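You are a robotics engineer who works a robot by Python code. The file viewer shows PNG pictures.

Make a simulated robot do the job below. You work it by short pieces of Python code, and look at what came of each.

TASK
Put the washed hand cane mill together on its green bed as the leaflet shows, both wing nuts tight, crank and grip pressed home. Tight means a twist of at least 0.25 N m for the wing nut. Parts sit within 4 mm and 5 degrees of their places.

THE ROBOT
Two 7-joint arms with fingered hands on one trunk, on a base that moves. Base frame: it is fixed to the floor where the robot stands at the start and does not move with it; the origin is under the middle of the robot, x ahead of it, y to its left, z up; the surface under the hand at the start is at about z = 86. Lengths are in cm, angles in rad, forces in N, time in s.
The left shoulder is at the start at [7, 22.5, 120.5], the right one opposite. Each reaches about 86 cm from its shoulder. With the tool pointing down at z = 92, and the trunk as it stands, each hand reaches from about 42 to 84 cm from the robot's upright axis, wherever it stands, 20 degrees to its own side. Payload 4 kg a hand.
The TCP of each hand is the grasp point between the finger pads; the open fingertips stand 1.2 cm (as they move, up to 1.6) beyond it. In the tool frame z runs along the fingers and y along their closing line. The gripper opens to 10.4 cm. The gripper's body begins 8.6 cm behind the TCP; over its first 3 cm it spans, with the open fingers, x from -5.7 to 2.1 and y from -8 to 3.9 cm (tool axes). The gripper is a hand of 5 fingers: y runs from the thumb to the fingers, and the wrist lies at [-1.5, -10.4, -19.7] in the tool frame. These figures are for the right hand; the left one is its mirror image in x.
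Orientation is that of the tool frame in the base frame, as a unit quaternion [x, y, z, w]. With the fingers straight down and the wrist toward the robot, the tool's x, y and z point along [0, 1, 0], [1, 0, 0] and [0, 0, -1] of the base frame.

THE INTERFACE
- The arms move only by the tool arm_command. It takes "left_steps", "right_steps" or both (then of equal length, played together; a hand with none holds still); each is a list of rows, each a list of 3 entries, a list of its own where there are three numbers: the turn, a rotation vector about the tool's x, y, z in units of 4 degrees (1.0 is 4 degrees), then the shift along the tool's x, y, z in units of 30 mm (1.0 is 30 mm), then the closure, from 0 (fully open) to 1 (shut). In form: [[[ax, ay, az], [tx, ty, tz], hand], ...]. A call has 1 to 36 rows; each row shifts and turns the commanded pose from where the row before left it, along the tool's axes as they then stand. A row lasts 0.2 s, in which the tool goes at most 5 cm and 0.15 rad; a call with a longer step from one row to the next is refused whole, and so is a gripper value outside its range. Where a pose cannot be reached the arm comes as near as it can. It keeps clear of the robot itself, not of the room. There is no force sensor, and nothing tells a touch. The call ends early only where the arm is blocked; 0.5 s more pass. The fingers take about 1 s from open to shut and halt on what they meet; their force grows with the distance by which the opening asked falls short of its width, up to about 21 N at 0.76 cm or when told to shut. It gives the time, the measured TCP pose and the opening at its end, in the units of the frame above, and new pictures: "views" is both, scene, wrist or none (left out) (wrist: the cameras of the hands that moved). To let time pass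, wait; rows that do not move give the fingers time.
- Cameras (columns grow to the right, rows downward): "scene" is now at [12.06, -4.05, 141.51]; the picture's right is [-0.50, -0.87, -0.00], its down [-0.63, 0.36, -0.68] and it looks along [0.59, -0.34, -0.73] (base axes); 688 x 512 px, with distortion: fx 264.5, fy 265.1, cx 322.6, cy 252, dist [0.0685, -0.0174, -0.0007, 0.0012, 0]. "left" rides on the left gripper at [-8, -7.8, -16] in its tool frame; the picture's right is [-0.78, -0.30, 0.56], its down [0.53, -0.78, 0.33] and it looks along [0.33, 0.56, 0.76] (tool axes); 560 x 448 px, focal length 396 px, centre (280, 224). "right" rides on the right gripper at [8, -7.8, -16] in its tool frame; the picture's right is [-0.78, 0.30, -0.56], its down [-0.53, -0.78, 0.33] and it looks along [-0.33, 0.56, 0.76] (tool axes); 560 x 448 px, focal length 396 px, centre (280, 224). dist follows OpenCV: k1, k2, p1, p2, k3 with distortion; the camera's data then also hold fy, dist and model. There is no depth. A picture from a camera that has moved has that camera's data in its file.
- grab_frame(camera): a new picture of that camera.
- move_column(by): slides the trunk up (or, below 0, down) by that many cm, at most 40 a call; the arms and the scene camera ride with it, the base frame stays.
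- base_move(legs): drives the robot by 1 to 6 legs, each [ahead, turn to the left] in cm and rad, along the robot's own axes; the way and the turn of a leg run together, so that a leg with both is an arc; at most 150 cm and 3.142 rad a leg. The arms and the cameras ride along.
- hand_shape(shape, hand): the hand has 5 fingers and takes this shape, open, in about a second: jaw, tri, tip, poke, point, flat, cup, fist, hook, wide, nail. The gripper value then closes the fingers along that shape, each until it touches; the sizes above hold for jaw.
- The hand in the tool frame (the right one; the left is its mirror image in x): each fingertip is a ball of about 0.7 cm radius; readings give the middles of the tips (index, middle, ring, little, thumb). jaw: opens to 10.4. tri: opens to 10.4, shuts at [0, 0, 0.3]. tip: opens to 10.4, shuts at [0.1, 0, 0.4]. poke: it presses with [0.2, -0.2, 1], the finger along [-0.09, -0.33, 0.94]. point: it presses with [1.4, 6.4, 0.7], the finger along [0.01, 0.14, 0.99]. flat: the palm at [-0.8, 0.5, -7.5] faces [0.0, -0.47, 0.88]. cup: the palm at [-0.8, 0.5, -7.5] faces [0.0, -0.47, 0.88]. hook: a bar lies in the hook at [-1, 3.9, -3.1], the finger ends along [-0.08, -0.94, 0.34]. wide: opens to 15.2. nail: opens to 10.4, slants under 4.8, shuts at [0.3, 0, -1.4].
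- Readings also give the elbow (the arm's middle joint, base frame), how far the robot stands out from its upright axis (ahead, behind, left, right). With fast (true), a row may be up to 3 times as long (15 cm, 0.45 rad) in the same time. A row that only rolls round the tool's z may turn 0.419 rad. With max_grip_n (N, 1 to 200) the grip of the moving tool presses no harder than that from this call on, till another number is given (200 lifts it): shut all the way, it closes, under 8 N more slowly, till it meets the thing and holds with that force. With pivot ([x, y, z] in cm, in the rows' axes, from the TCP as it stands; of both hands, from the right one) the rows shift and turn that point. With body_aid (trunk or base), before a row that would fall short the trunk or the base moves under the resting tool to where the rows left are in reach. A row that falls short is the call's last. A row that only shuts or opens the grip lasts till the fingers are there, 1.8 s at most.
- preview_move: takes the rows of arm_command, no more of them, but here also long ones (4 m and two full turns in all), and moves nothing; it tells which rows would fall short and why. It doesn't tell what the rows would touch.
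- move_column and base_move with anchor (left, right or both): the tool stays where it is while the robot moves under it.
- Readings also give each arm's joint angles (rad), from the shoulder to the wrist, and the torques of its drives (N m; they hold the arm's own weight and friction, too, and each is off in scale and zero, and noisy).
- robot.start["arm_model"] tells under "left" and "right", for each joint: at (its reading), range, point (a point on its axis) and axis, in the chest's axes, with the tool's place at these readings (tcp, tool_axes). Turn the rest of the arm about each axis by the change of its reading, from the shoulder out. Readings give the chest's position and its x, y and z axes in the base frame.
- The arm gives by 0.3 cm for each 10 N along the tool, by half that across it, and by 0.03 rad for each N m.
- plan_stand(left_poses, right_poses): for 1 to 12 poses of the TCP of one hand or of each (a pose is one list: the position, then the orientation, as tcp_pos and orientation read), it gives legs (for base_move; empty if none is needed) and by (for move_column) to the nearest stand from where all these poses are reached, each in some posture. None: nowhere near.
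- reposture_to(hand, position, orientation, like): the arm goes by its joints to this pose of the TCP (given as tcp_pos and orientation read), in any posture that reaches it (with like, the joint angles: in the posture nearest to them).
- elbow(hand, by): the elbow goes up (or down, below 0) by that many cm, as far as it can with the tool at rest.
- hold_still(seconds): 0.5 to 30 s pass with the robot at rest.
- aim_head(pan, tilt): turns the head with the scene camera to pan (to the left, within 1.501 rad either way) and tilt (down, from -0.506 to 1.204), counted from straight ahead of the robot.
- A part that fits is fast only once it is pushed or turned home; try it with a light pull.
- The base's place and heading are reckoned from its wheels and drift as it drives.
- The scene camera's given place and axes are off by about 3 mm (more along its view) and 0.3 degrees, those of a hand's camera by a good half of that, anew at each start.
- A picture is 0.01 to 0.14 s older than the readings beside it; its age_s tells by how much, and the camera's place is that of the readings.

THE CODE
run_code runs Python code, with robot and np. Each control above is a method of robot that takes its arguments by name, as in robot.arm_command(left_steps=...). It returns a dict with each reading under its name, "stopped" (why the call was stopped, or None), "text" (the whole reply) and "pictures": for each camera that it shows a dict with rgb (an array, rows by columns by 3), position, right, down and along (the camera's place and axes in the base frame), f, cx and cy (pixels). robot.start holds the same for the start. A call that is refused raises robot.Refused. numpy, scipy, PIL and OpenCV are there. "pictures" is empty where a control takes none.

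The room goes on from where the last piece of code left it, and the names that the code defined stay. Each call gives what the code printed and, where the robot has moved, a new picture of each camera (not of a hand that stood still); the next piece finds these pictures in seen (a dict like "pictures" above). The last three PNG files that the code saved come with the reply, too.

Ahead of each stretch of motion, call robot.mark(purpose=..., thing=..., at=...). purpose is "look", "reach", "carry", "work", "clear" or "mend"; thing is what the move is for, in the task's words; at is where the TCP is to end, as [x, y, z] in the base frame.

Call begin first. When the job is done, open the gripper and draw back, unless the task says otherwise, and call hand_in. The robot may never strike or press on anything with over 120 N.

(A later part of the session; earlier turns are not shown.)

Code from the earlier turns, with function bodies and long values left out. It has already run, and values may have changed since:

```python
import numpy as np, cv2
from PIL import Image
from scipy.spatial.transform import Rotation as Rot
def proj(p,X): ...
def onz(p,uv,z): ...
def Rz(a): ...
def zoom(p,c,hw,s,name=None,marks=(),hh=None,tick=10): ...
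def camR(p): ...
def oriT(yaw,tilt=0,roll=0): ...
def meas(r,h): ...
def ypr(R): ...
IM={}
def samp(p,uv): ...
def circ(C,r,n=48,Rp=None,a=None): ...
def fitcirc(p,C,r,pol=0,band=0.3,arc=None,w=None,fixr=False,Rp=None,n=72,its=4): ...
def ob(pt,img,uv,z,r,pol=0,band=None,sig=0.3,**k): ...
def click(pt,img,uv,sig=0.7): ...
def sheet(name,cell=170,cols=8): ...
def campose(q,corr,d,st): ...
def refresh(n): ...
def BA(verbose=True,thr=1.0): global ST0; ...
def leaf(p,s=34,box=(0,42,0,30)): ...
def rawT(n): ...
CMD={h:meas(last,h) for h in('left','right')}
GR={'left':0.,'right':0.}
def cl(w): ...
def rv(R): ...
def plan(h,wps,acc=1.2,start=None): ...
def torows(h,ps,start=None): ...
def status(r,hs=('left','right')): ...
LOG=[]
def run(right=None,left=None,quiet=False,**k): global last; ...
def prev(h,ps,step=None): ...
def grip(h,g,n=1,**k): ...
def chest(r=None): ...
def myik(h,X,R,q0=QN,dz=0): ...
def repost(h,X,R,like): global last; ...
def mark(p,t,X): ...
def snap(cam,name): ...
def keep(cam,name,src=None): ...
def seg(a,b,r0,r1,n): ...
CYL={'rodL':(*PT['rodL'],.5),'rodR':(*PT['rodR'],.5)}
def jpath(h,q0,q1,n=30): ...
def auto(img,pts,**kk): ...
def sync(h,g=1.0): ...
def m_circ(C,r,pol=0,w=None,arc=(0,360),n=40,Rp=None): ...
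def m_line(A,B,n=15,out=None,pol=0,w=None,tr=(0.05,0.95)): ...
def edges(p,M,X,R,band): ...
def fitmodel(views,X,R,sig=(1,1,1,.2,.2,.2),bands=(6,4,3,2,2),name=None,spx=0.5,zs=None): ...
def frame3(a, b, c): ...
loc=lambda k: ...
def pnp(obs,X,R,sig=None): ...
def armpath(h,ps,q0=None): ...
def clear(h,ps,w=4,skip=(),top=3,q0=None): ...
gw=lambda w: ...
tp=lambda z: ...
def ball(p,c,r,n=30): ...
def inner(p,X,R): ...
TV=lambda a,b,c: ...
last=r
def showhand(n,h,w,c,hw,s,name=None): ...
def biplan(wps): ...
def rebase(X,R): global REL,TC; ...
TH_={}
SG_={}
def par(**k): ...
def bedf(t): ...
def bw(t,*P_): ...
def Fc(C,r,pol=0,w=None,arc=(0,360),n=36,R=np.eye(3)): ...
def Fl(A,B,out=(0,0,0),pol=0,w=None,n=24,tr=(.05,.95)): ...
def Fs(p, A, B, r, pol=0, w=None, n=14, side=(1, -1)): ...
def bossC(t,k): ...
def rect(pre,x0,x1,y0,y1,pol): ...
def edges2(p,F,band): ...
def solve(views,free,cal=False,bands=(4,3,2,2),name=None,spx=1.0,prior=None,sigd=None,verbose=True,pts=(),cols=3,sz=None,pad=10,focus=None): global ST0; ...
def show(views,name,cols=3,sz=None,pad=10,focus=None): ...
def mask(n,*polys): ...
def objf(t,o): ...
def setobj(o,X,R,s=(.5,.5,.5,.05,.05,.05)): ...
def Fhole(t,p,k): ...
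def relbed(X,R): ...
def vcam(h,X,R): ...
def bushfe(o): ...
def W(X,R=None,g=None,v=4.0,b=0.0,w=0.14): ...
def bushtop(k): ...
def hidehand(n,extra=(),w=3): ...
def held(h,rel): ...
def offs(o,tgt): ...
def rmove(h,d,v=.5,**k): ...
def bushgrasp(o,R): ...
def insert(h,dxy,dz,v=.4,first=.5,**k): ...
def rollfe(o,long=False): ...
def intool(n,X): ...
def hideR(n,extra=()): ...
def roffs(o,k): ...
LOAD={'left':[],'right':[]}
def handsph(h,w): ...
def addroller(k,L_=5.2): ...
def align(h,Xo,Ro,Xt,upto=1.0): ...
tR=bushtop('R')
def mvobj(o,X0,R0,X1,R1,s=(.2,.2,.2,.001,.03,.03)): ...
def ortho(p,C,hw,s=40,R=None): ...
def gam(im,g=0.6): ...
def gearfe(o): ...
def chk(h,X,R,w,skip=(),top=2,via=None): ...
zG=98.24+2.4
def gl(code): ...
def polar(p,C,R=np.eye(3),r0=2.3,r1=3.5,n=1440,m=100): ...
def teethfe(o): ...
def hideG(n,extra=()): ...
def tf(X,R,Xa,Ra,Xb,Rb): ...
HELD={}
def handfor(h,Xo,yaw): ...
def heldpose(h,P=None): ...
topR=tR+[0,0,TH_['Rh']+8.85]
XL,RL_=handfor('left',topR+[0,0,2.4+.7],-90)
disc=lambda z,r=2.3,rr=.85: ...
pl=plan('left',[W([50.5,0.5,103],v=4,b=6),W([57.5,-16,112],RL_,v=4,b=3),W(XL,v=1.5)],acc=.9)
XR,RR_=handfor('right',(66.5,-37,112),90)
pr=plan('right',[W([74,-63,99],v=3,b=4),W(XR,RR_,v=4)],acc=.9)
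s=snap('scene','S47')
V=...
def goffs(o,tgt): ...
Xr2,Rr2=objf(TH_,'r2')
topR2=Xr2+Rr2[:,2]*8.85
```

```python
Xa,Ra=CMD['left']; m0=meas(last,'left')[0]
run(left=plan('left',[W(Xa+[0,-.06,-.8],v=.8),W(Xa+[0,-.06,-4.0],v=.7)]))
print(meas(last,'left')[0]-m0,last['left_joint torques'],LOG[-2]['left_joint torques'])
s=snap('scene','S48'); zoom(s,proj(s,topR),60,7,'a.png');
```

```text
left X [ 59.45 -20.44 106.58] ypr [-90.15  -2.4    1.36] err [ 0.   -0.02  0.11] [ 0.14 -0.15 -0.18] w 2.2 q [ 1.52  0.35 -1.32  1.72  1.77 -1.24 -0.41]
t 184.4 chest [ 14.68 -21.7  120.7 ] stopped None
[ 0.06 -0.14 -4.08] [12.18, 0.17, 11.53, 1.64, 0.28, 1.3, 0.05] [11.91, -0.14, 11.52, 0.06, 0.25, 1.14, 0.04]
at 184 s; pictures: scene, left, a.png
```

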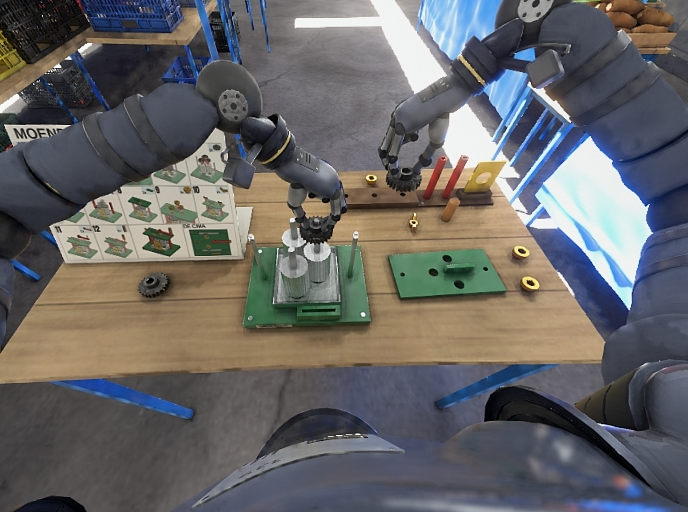

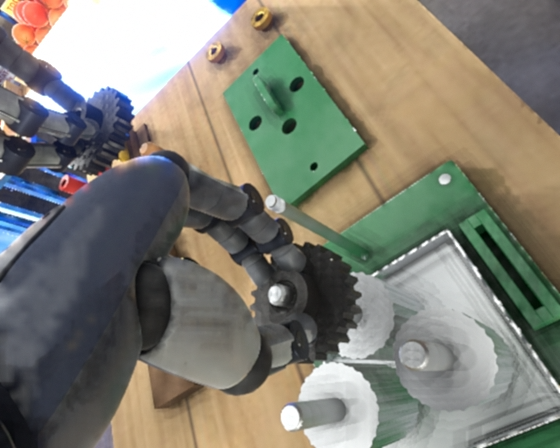

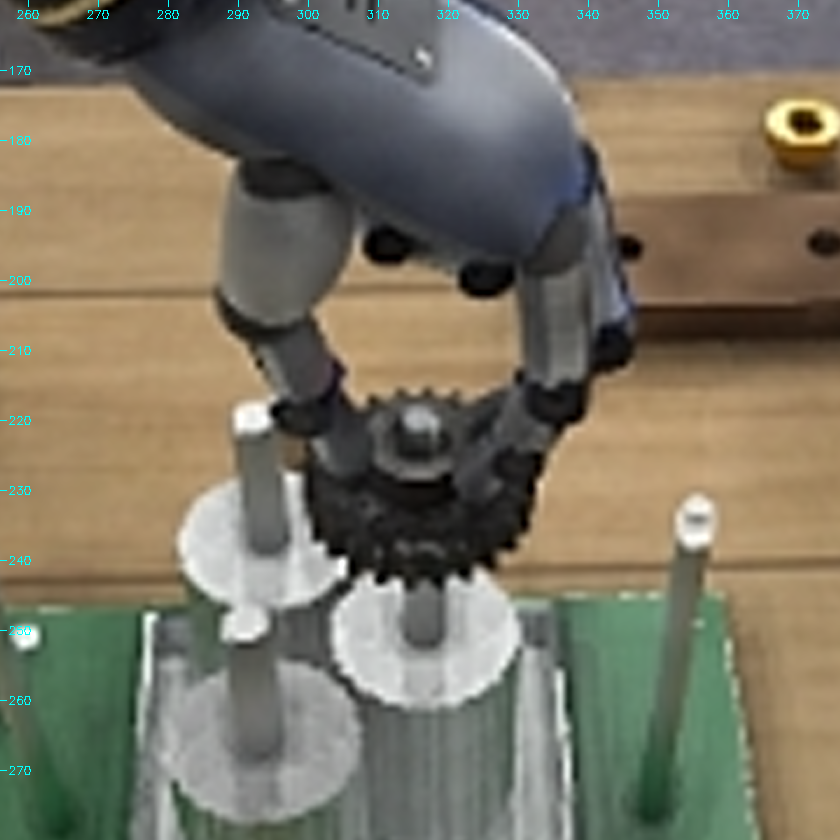

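```python
keep('left','L48')
run(left=plan('left',[W(CMD['left'][0]+[0,0,-5.7],v=1.0)],acc=.5))
print(meas(last,'left')[0]-m0,last['left_joint torques'])
s=snap('scene','S49'); r=snap('right','R49'); l=snap('left','L49'); hideG('L49'); hideG('R49')
setobj('gB',*heldpose('left'),s=(.2,.2,.15,.03,.03,.03))
V={'L49':['gBo','gBt','gBl','r1t','r3t','r3e','sFR','eR','rodR'],'S49':['gBt','r1t','r3t','r3e','sFL','sFR','sBL','eL','eR'],'R49':['gBt','r3t','r1t','sFL','sFR','sBR','eR','rodR']}
solve(V,['gB'+k for k in 'xyzabc'],bands=(3,2,2,1.5),name='a.png',pad=25,focus=['gBt'])
goffs('gB',Xr2)
```

```text
left X [ 59.46 -20.29 100.97] ypr [-90.15  -2.4    1.36] err [0.01 0.13 0.2 ] [ 0.14 -0.15 -0.18] w 2.27 q [ 1.42  0.36 -1.37  1.73  1.68 -1.17 -0.44]
t 186.3 chest [ 14.66 -21.72 120.7 ] stopped None
[ 0.07  0.01 -9.69] [11.82, 0.01, 11.85, 1.48, 0.29, 0.97, -0.05]
gBx=59.462(0.020) gBy=-20.533(0.025) gBz=100.757(0.036) gBa=0.190(0.007) gBb=0.009(0.011) gBc=-0.004(0.013)
   L49 d [-0.07 -0.03  0.  ] [0.07 0.2  0.08] mad 0.33 gBo:11/36 gBt:4/96 gBl:1/20 r1t:4/48 r3t:18/48 r3e:10/16 sFR:20/20 eR:20/30 rodR:19/28
   S49 d [ 0.01  0.01 -0.02] [-0.01 -0.02 -0.01] mad 0.25 gBt:45/96 r1t:33/48 r3t:37/48 r3e:11/16 sFL:20/20 sFR:20/20 sBL:20/20 eL:29/30 eR:29/30
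   R49 d [-0.06 -0.03  0.03] [-0.03  0.07  0.12] mad 0.48 gBt:39/96 r3t:29/48 r1t:16/48 sFL:14/20 sFR:18/20 sBR:20/20 eR:14/30 rodR:22/28
gB top [0.   0.08 2.52] bottom [-0.02  0.07  0.12] yaw,tilt [10.89  0.51 -0.21]
at 186 s; pictures: scene, left, a.png
```

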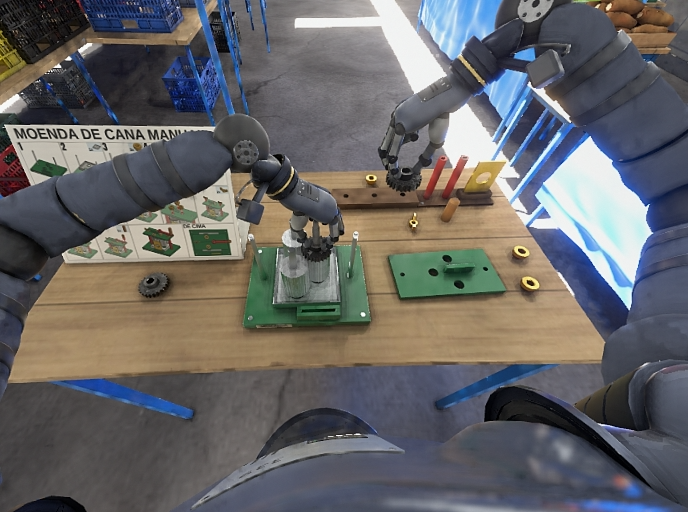

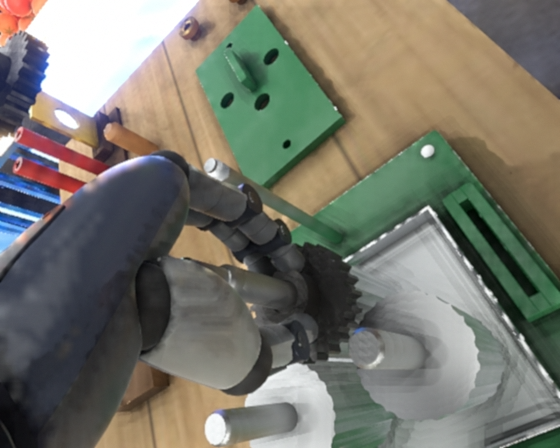

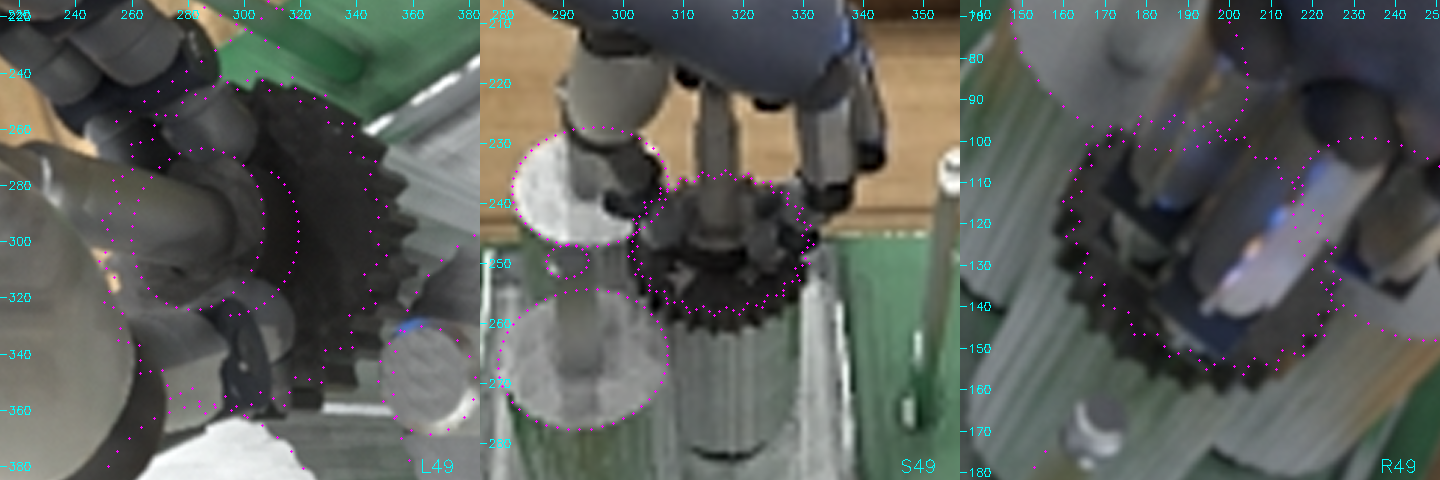

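```python
Xa,Ra=CMD['left']; LOAD['left']=[]
CYL['gearR']=(tR[0],tR[1],99.45,3.12); CYL['hubR']=(tR[0],tR[1],100.65,1.4)
mark('clear','gear',Xa+[0,0,9])
grip('left',cl(3.8),quiet=True)
XgA=np.array([59.2,17.5,88.34]); RgA=oriT(-80,-3)
pl=plan('left',[W(Xa+[0,0,10.5],v=3,b=2),W([56,6,104],RgA,v=4.5,b=8),W(XgA+[-.3,0,4.5],v=3,b=1),W(XgA+[0,0,3.2],v=1.5)])
print(len(pl),clear('left',pl,3.8,skip=('hubR','gearR','rollR'),top=4))
tF=bushtop('F'); topF=tF+[0,0,TH_['Rh']+5.17]
XR,RR_=handfor('right',topF+[0,0,2.4+.7],89.6)
pr=plan('right',[W([56,-22,111.3],RR_,v=3.5,b=3),W(XR+[-.5,.3,2.5],v=2,b=1.5),W(XR,v=1.2)],acc=.9)
pr=[(*CMD['right'],GR['right'])]*6+pr
print(len(pr),clear('right',pr,2.3,top=4))
def handgap(pl,pr,wl,wr):
    n=max(len(pl),len(pr)); pl=pl+[pl[-1]]*(n-len(pl)); pr=pr+[pr[-1]]*(n-len(pr)); sl=handsph('left',wl); sr=handsph('right',wr); o=[]
    for a,b in zip(pl,pr):
        A=a[0]+sl[:,:3]@a[1].T; B=b[0]+sr[:,:3]@b[1].T; o.append(round(float((np.linalg.norm(A[:,None]-B[None],axis=2)-sl[:,3][:,None]-sr[:,3][None]).min()),1))
    return o
print(handgap(pl,pr,3.8,2.3)); prev('left',pl); prev('right',pr)
```

```text
18 ([('shaftR', (0.8, 0, [0, -3, -6])), ('rodR', (2.3, 0, [1, 4, -3])), ('shaftF', (2.3, 0, [0, -3, -2])), ('shaftB', (2.4, 0, [0, -3, -2]))], 'IK ok', [1.14, 1.09, -1.24, 1.51, 1.94, -1.29, -1.26], 'elbow', [28.0, 32.0, 114.0])
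19 ([('shaftF', (0.7, 18, [0, 0, 2])), ('shaftR', (0.9, 13, [-2, 0, 2])), ('shaftB', (3.7, 18, [-2, 0, 2])), ('hubR', (3.9, 18, [-1, -2, 2]))], 'IK ok', [1.41, 0.61, -1.18, 2.04, 1.59, -1.28, 0.02], 'elbow', [56.0, -55.0, 117.0])
[8.7, 8.0, 7.7, 8.1, 10.4, 14.3, 17.6, 20.2, 22.2, 23.5, 23.7, 23.6, 24.0, 24.6, 25.3, 25.9, 26.2, 26.2, 25.9]
left 18 rows: ['every row is in reach']
right 19 rows: ['right hand would fall short: row 15, 16, 17 (row 15: the arm would meet the other arm; short by 1.5 cm and 0.0 rad; the last pose is in reach with the trunk moved by 5.0 cm; with body_aid the robot looks for a place from which the rows are in reach)']
at 188 s; pictures: scene, left
```

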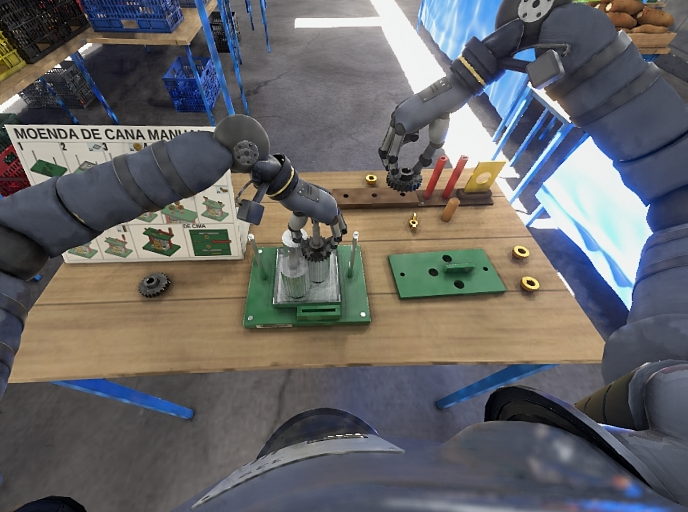

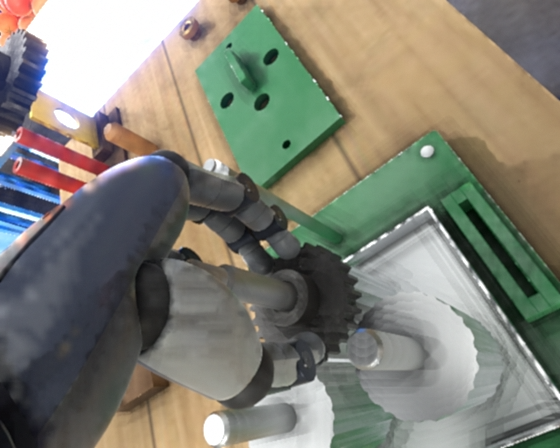

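```python
def prev2(pl,pr):
    n=max(len(pl),len(pr)); pl=pl+[pl[-1]]*(n-len(pl)); pr=pr+[pr[-1]]*(n-len(pr)); st_=max(1,int(np.ceil(n/34))); ix=list(range(st_-1,n,st_)); ix+=[n-1] if ix[-1]!=n-1 else []
    t=robot.preview_move(left_steps=torows('left',[pl[i] for i in ix]),right_steps=torows('right',[pr[i] for i in ix]))['text']; print(t); return 'short' not in t
pr=plan('right',[W([55.5,-21.5,112.2],RR_,v=3.5,b=3),W(XR+[-.5,.3,2.8],v=2,b=1.5),W(XR,v=1.2)],acc=.9)
pr=[(*CMD['right'],GR['right'])]*5+pr
print(clear('right',pr,2.3,top=3),handgap(pl,pr,3.8,2.3))
if prev2(pl,pr):
    mark('carry','gear',[tF[0],tF[1],zG+.2])
    run(right=pr,left=pl)
    s=snap('scene','S50'); r=snap('right','R50'); l=snap('left','L50')
    zoom(s,proj(s,topF),60,7,'a.png')
```

```text
([('shaftF', (0.7, 17, [0, 0, 2])), ('shaftR', (1.6, 13, [-2, -1, 2])), ('shaftB', (3.7, 17, [-2, 0, 2]))], 'IK ok', [1.41, 0.61, -1.18, 2.04, 1.59, -1.28, 0.02], 'elbow', [56.0, -55.0, 117.0]) [8.7, 8.0, 7.7, 8.1, 10.4, 13.4, 15.9, 17.7, 19.2, 20.3, 20.7, 21.1, 21.8, 22.4, 23.1, 24.6, 25.7, 25.9]
every row is in reach
left fingertips at the last pose, as now bent (base frame): [[59.6, -10.5, 91.2], [61.4, -11.0, 91.2], [63.6, -8.6, 97.5], [64.8, -8.7, 98.1], [61.8, -5.6, 91.6]]
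right fingertips at the last pose, as now bent (base frame): [[44.2, -35.4, 106.4], [45.7, -36.1, 106.3], [46.6, -38.6, 113.2], [47.7, -39.2, 113.8], [43.6, -39.1, 106.6]]
right X [ 55.74 -15.84 106.78] ypr [89.73 -1.8   1.25] err [-0.04  0.01  0.07] [0.01 0.08 0.11] w 2.24 q [ 1.44  0.61 -1.2   2.03  1.62 -1.26  0.01]
left X [59.12 17.48 91.73] ypr [-80.05  -2.98  -0.14] err [-0.08 -0.02  0.19] [-0.04  0.14 -0.05] w 3.94 q [ 1.15  1.09 -1.24  1.51  1.95 -1.3  -1.26]
t 191.8 chest [ 14.52 -21.68 120.48] stopped None
at 192 s; pictures: scene, right, left, a.png
```

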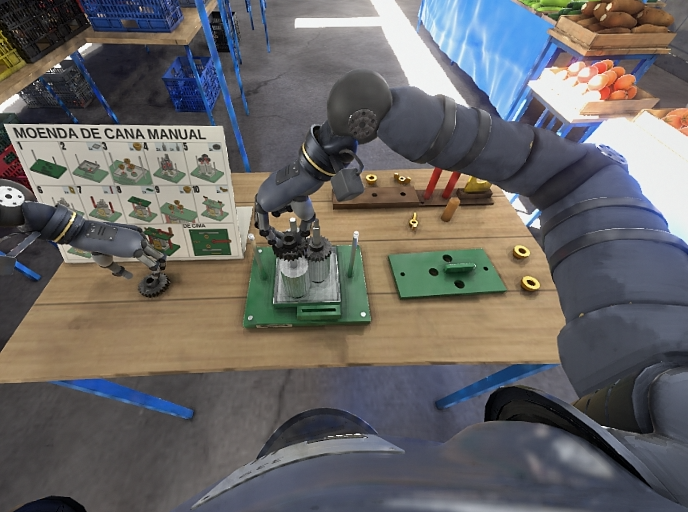

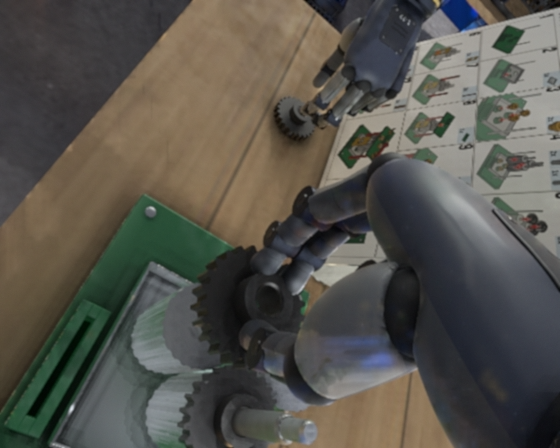

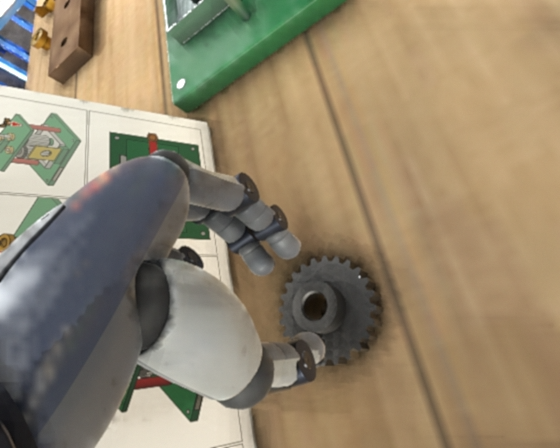

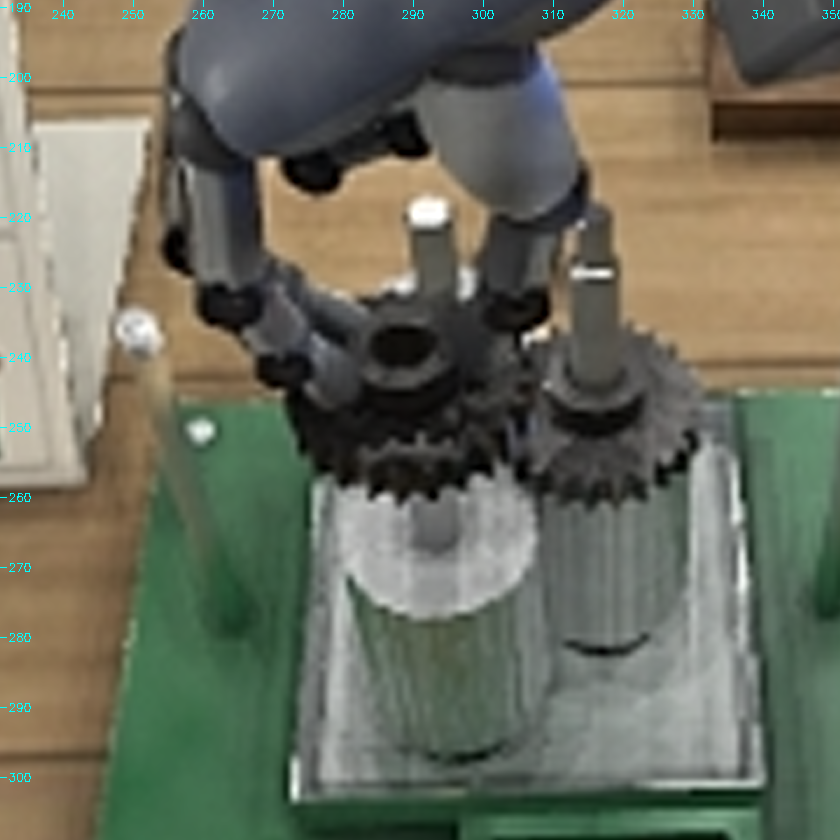

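```python
hideG('R50')
setobj('gC',*heldpose('right'),s=(.2,.2,.15,.03,.03,.03))
a_=TH_['gBa']; setobj('gB',tR+[0,0,TH_['Rh']+2.42],Rz(a_),s=(.05,.05,.1,.03,.005,.005))
setobj('r3',tF+[0,0,TH_['Rh']],np.eye(3),s=(.05,.05,.05,.001,.008,.008))
mask('S50',[(255,190),(270,190),(283,240),(282,247),(265,246)],[(296,200),(316,200),(308,238),(297,245)])
V={'R50':['gCo','gCi','gCt','gCl','gBo','gBt','r3t','r3s','r3l','r2s','r2l','r2h','sFL','eL','iF'],'S50':['gCo','gCi','gCt','gBo','gBt','r3t','r3s','r2h','r1e','sFL','sFR','sBL','eL','eR']}
solve(V,['gC'+k for k in 'xyzabc']+['gB'+k for k in 'xyza']+['r3x','r3y'],bands=(3,2,2,1.5),name='a.png',pad=15,focus=['gCt','gBt','r3t'])
goffs('gC',objf(TH_,'r3')[0]+[0,0,5.17]); goffs('gB',Xr2)
X_=onz(IM['L50'],(316,306),88.34); setobj('gA',X_,np.eye(3),(.6,.6,.03,.2,.001,.001))
solve({'L50':['gAo','gAi','sBL']},['gAx','gAy','gAz'])
Image.fromarray(gam(polar(IM['L50'],objf(TH_,'gA')[0]-[0,0,1.17],m=120))).save('b.png')
print(intool('L50',objf(TH_,'gA')[0]))
```

```text
gCx=55.711(0.046) gCy=-15.941(0.034) gCz=106.514(0.078) gCa=1.037(0.013) gCb=0.023(0.018) gCc=-0.001(0.019) gBx=59.459(0.035) gBy=-20.617(0.022) gBz=100.660(0.065) gBa=0.200(0.009) r3x=55.754(0.019) r3y=-15.999(0.017)
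   R50 d [-0.01  0.06 -0.05] [0.08 0.05 0.02] mad 0.42 gCo:8/36 gCi:4/24 gCt:6/96 gCl:1/20 gBo:5/36 gBt:10/96 r3t:16/48 r3s:26/32 r3l:20/20 r2s:1/32 r2l:10/20 r2h:8/24 sFL:20/20 eL:15/30 iF:16/16
   S50 d [ 0.03  0.01 -0.01] [-0.01 -0.01 -0.03] mad 0.30 gCo:11/36 gCi:21/24 gCt:24/96 gBo:19/36 gBt:43/96 r3t:38/48 r3s:29/32 r2h:11/24 r1e:16/16 sFL:20/20 sFR:20/20 sBL:17/20 eL:29/30 eR:29/30
gC top [-0.04  0.06  3.1 ] bottom [-0.07  0.01  0.7 ] yaw,tilt [59.43  1.34 -0.04]
gB top [-0.   -0.    2.42] bottom [-0.   -0.    0.02] yaw,tilt [11.44  0.    0.  ]
gAx=59.184(0.051) gAy=17.472(0.051) gAz=88.342(0.030)
   L50 d [-0.1  -0.07 -0.05] [-0.12  0.16  0.03] mad 0.25 gAo:30/36 gAi:9/24 sBL:20/20
[0.02 0.08 3.54]
at 192 s; pictures: a.png, b.png
```

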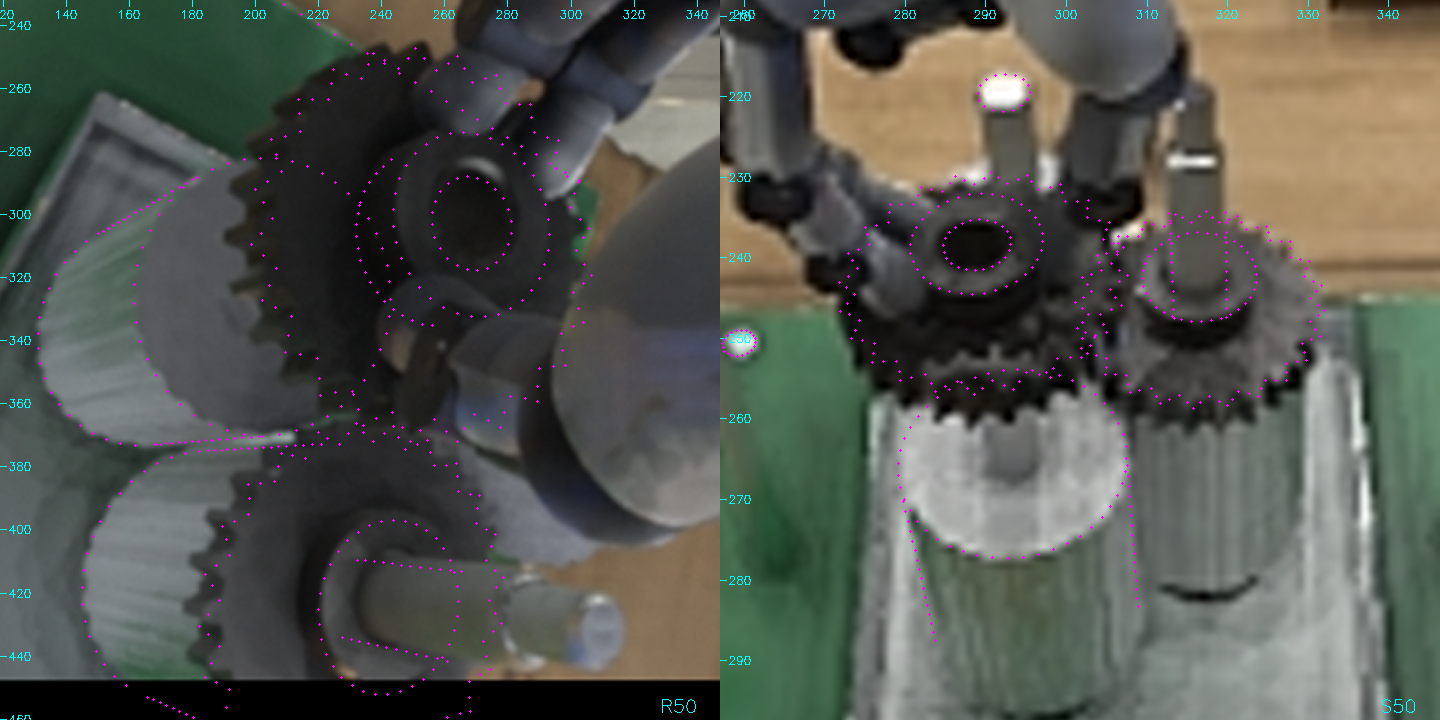

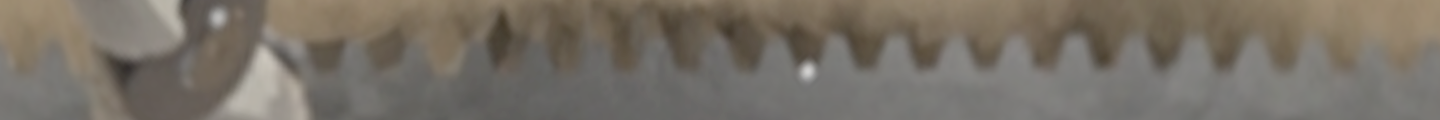

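```python
def bright(n,g=.5,k=1.6): IM[n]['_f']=(k*255*(IM[n]['rgb']/255.)**g).astype(np.float32)
def incam(n,X,R): p=IM[n]; C=camR(p); return C@(X-p['position']),C@R
def fromcam(n,P): p=IM[n]; C=camR(p); return p['position']+C.T@P[0],C.T@P[1]
HC={h:incam(n,IM[n]['tool'][0]+IM[n]['tool'][1]@HELD[h][0],IM[n]['tool'][1]@HELD[h][1]) for h,n in(('right','R46'),('left','L46'))}
bright('R50'); bright('S50')
setobj('gC',*fromcam('R50',HC['right']),s=(.15,.15,.15,.02,.02,.02)); print(objf(TH_,'gC')[0])
solve(V,['gC'+k for k in 'xyzabc']+['gB'+k for k in 'xyza']+['r3x','r3y'],bands=(3,2,2,1.5),name='a.png',pad=15,focus=['gCt','gBt','r3t'])
goffs('gC',objf(TH_,'r3')[0]+[0,0,5.17]); goffs('gB',Xr2)
```

```text
[ 55.58 -15.84 106.55]
gCx=55.667(0.033) gCy=-15.851(0.026) gCz=106.539(0.060) gCa=1.004(0.008) gCb=0.026(0.012) gCc=0.014(0.012) gBx=59.451(0.030) gBy=-20.538(0.017) gBz=100.651(0.059) gBa=0.178(0.006) r3x=55.755(0.018) r3y=-16.034(0.016)
   R50 d [-0.02  0.1  -0.16] [ 0.05 -0.   -0.05] mad 0.45 gCo:15/36 gCi:10/24 gCt:31/96 gCl:9/20 gBo:19/36 gBt:35/96 r3t:19/48 r3s:19/32 r3l:19/20 r2s:10/32 r2l:12/20 r2h:8/24 sFL:20/20 eL:15/30 iF:16/16
   S50 d [ 0.01  0.01 -0.02] [-0.01 -0.02 -0.01] mad 0.21 gCo:14/36 gCi:24/24 gCt:43/96 gBo:21/36 gBt:57/96 r3t:37/48 r3s:29/32 r2h:14/24 r1e:15/16 sFL:20/20 sFR:20/20 sBL:19/20 eL:30/30 eR:28/30
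gC top [-0.09  0.18  3.13] bottom [-0.15  0.15  0.73] yaw,tilt [57.55  1.47  0.78]
gB top [-0.01  0.08  2.41] bottom [-0.01  0.08  0.01] yaw,tilt [10.19  0.    0.  ]
at 192 s; pictures: a.png
```

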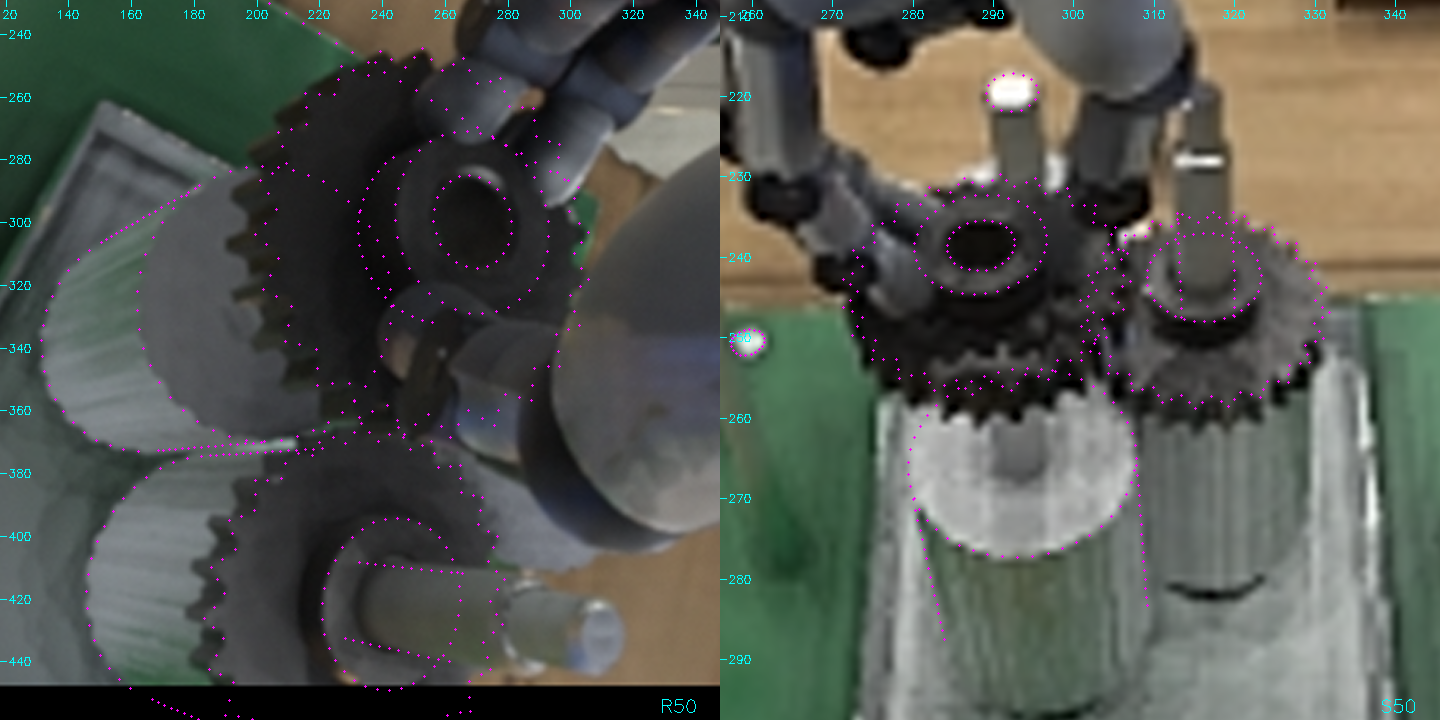

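```python
TH_['gAa']=np.radians(13.7); SG_['gAa']=.03; bright('L50')
solve({'L50':['gAo','gAt','sBL']},['gAx','gAy','gAz','gAa'],bands=(2,1.5)); PA0=objf(TH_,'gA')
def adj(h,o,tgt,z,dyaw=0,upto=.7):
    """hand pose that puts the object's axis point at depth z over tgt (xy), uprighted"""
    Xo,Ro=objf(TH_,o); P=Xo-Ro[:,2]*z; X,R=align(h,P,Ro,np.array([tgt[0],tgt[1],P[2]]),upto); c=np.array([tgt[0],tgt[1],0]); D=Rz(np.radians(dyaw)); return c+D@(X-c),D@R
X1,R1=adj('right','gC',[55.735,-15.99],2.4,2.0)
print(X1-CMD['right'][0])
pr=plan('right',[W(X1+[0,0,-.4],R1,v=.4,w=.03),W(X1+[0,0,-1.7],v=.4)])
Xa,Ra=CMD['left']; pl=plan('left',[W(Xa+[0,-.03,-3.35],v=.9)])
m0=meas(last,'right')[0]
run(right=pr,left=pl); print(meas(last,'right')[0]-m0,last['right_joint torques'],LOG[-2]['right_joint torques'])
s=snap('scene','S51'); r=snap('right','R51'); l=snap('left','L51')
Image.fromarray(np.hstack([gam(zoom(s,proj(s,topF),40,8)),gam(zoom(r,(262,300),80,4))])).save('a.png')
```

```text
gAx=59.177(0.049) gAy=17.440(0.049) gAz=88.351(0.028) gAa=0.237(0.004)
   L50 d [-0.1  -0.07 -0.02] [-0.12  0.17  0.03] mad 0.23 gAo:32/36 gAt:81/96 sBL:20/20
[ 0.08 -0.13  0.  ]
right X [ 55.8  -16.02 105.04] ypr [91.72 -1.39  0.54] err [-0.07 -0.05  0.02] [-0.18  0.38  0.12] w 2.24 q [ 1.4   0.63 -1.22  2.04  1.59 -1.23 -0.04]
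left X [59.08 17.4  88.41] ypr [-80.05  -2.76  -0.11] err [-0.12 -0.07  0.22] [-0.26  0.07 -0.05] w 3.94 q [ 1.09  1.06 -1.25  1.48  1.93 -1.25 -1.31]
t 193.2 chest [ 14.52 -21.74 120.48] stopped None
[ 0.06 -0.18 -1.74] [14.91, 1.02, 8.55, 0.23, 0.14, 0.93, 0.11] [15.34, 0.01, 8.63, -0.64, 0.1, 0.93, 0.02]
at 193 s; pictures: scene, right, left, a.png
```

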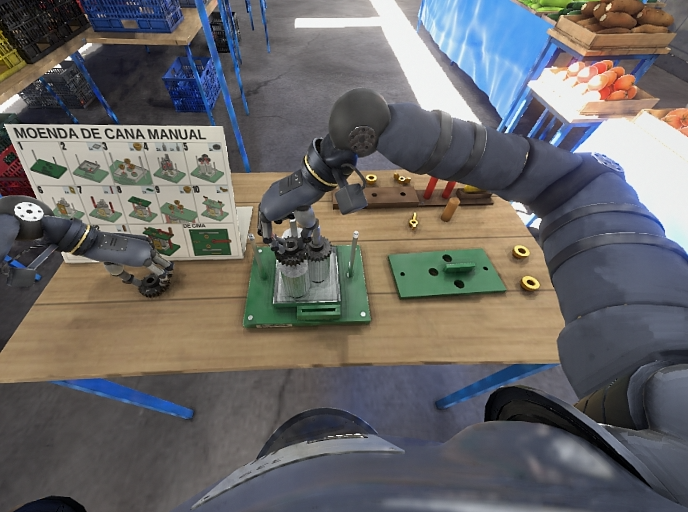

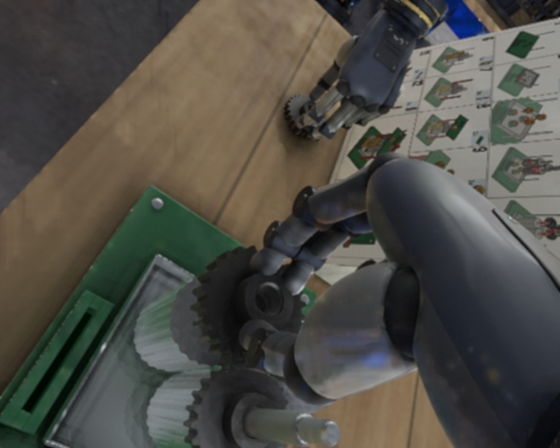

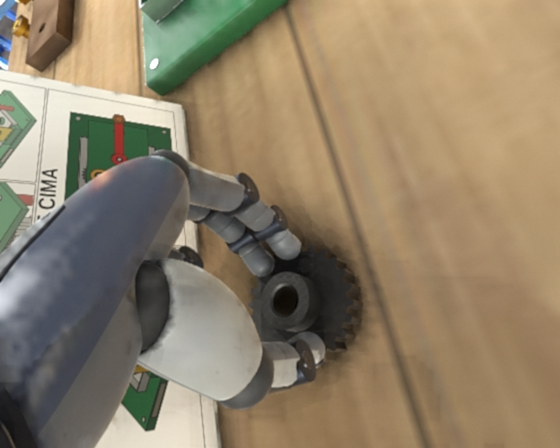

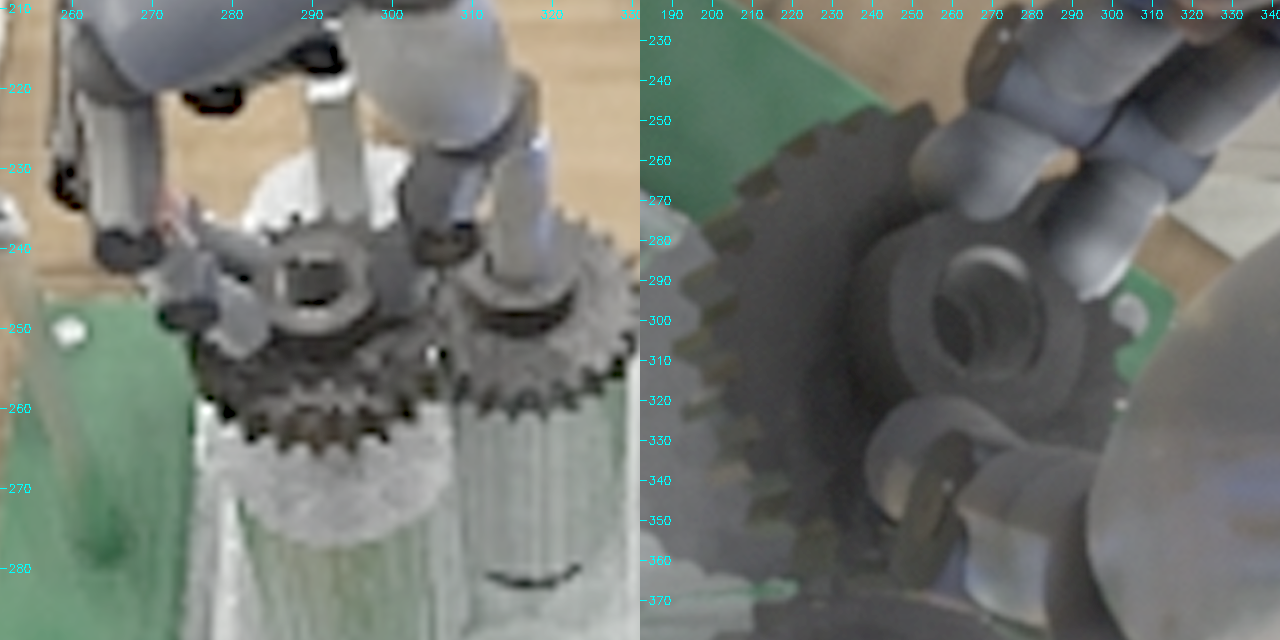

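```python
Xl,Rl_=CMD['left']
pl=[(Xl+[0,0,.12],Rl_,g) for g in np.linspace(GR['left'],1,4)[1:]]
run(right=plan('right',[W(CMD['right'][0]+[0,0,-2.8],v=.9),W(CMD['right'][0]+[0,0,-4.1],v=.45)],acc=.5),left=pl)
print(meas(last,'right')[0]-m0,last['right_joint torques'])
s=snap('scene','S52'); r=snap('right','R52'); l=snap('left','L52'); hideG('R52'); bright('R52'); bright('S52')
setobj('gC',*fromcam('R52',HC['right']),s=(.15,.15,.15,.02,.02,.02))
V={'R52':['gCo','gCt','gCl','gBo','gBt','r3s','r3l','r2l','r2h','sFL','eL','iF'],'S52':['gCt','gBo','gBt','r3s','r2h','r1e','sFL','sFR','sBL','eL','eR']}
solve(V,['gC'+k for k in 'xyzabc']+['gB'+k for k in 'xyza'],bands=(3,2,2,1.5),name='a.png',pad=15,focus=['gCt','gBt'])
goffs('gC',objf(TH_,'r3')[0]); goffs('gB',Xr2)
```

```text
right X [ 55.87 -15.93 101.05] ypr [91.61 -1.17  0.58] err [0.   0.05 0.13] [0.04 0.43 0.01] w 2.07 q [ 1.32  0.64 -1.26  2.05  1.5  -1.18 -0.06]
left X [59.07 17.45 88.4 ] ypr [-80.16  -3.    -0.03] err [-0.13 -0.02  0.09] [-0.01  0.03 -0.16] w 1.98 q [ 1.09  1.06 -1.25  1.48  1.93 -1.25 -1.31]
t 195.0 chest [ 14.55 -21.74 120.48] stopped None
[ 0.13 -0.09 -5.73] [14.63, 1.13, 8.58, 0.67, 0.09, 0.97, 0.06]
gCx=55.660(0.034) gCy=-16.010(0.030) gCz=100.854(0.074) gCa=1.023(0.008) gCb=-0.024(0.013) gCc=-0.006(0.014) gBx=59.456(0.034) gBy=-20.528(0.023) gBz=100.669(0.059) gBa=0.183(0.008)
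   R52 d [-0.01  0.05 -0.06] [0.06 0.01 0.01] mad 0.31 gCo:8/36 gCt:28/96 gCl:7/20 gBo:10/36 gBt:14/96 r3s:17/32 r3l:10/20 r2l:13/20 r2h:1/24 sFL:19/20 eL:15/30 iF:16/16
   S52 d [ 0.01 -0.02 -0.03] [-0.01 -0.01 -0.01] mad 0.27 gCt:45/96 gBo:17/36 gBt:55/96 r3s:26/32 r2h:15/24 r1e:5/16 sFL:20/20 sFR:20/20 sBL:17/20 eL:29/30 eR:29/30
gC top [-0.09  0.02  2.61] bottom [-0.05  0.06  0.21] yaw,tilt [58.63 -1.35 -0.33]
gB top [-0.01  0.09  2.43] bottom [-0.01  0.09  0.03] yaw,tilt [10.51  0.    0.  ]
at 195 s; pictures: scene, right, left, a.png
```

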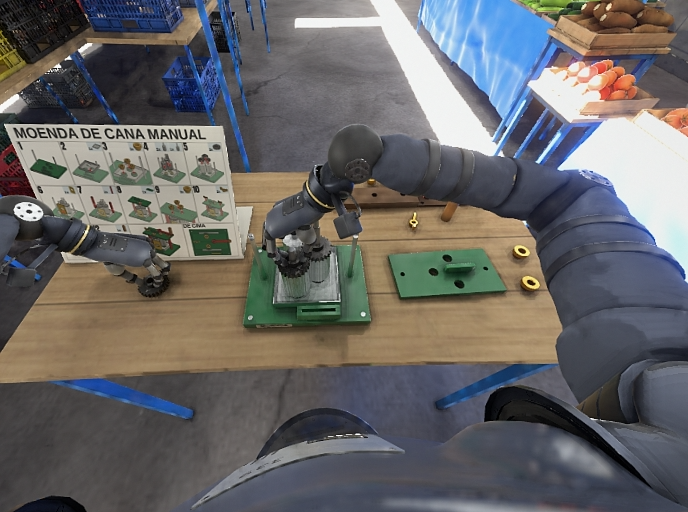

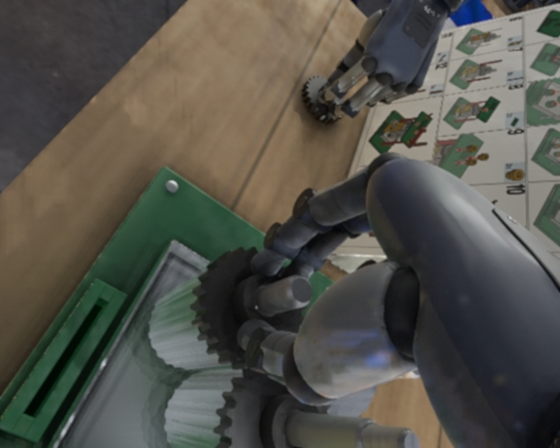

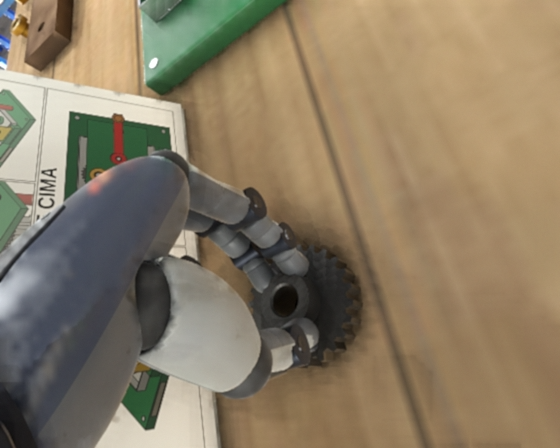

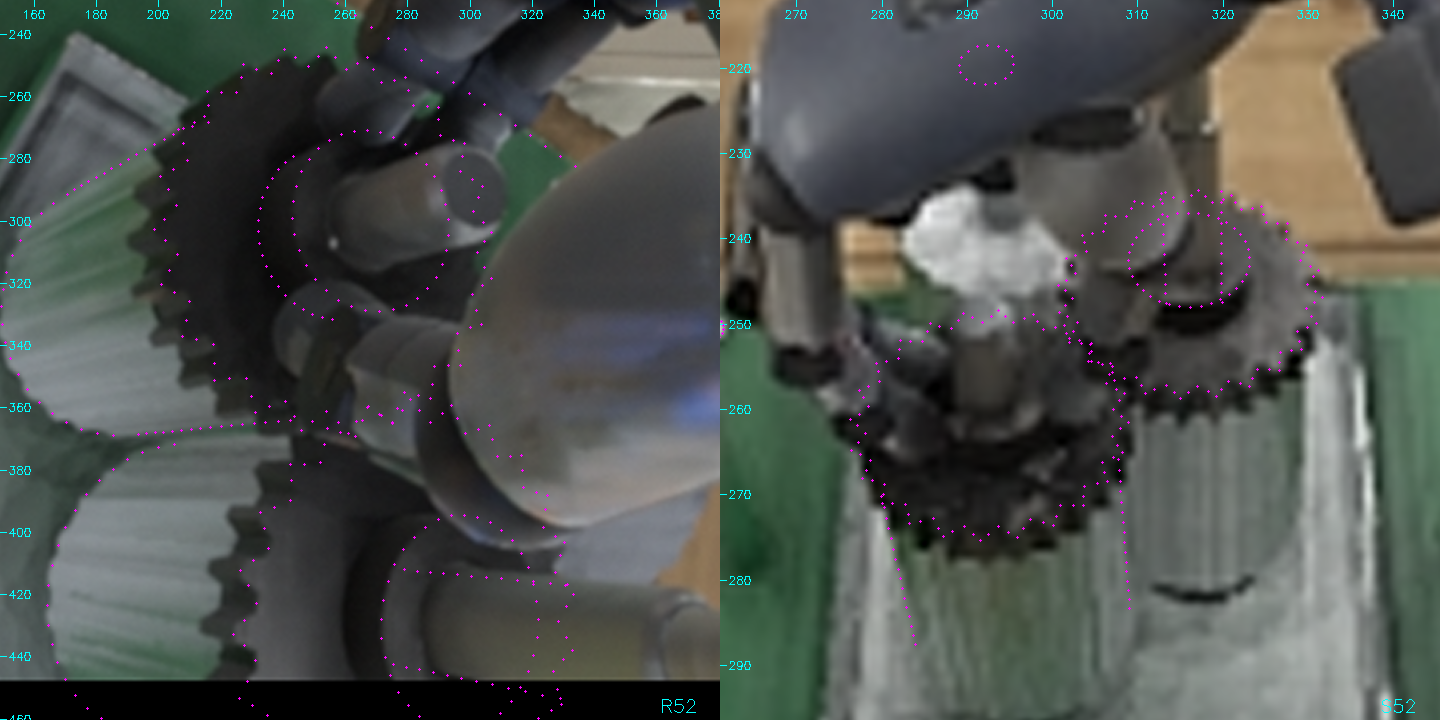

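```python
def face(p,C,hw,hh,s=40):
    a,b=np.meshgrid(np.arange(-hw,hw,1/s),np.arange(-hh,hh,1/s)); uv=proj(p,np.array(C)+np.stack([0*a,-a,-b],-1)).astype(np.float32); return cv2.remap(p['rgb'],uv[...,0],uv[...,1],cv2.INTER_CUBIC)
Image.fromarray(np.hstack([face(IM[n],(87.5,-66.7,93),6,9,38) for n in('S47','S44','L49')])).save('a.png')
Image.fromarray(np.hstack([leaf(IM['L25'],s=45,box=(0,17,11,21)),leaf(IM['L50'],s=45,box=(16,31,20,30))])).save('b.png')
zoom(IM['L49'],(70,130),70,7,'c.png',hh=60);
```

```text
at 195 s; pictures: a.png, b.png, c.png
```

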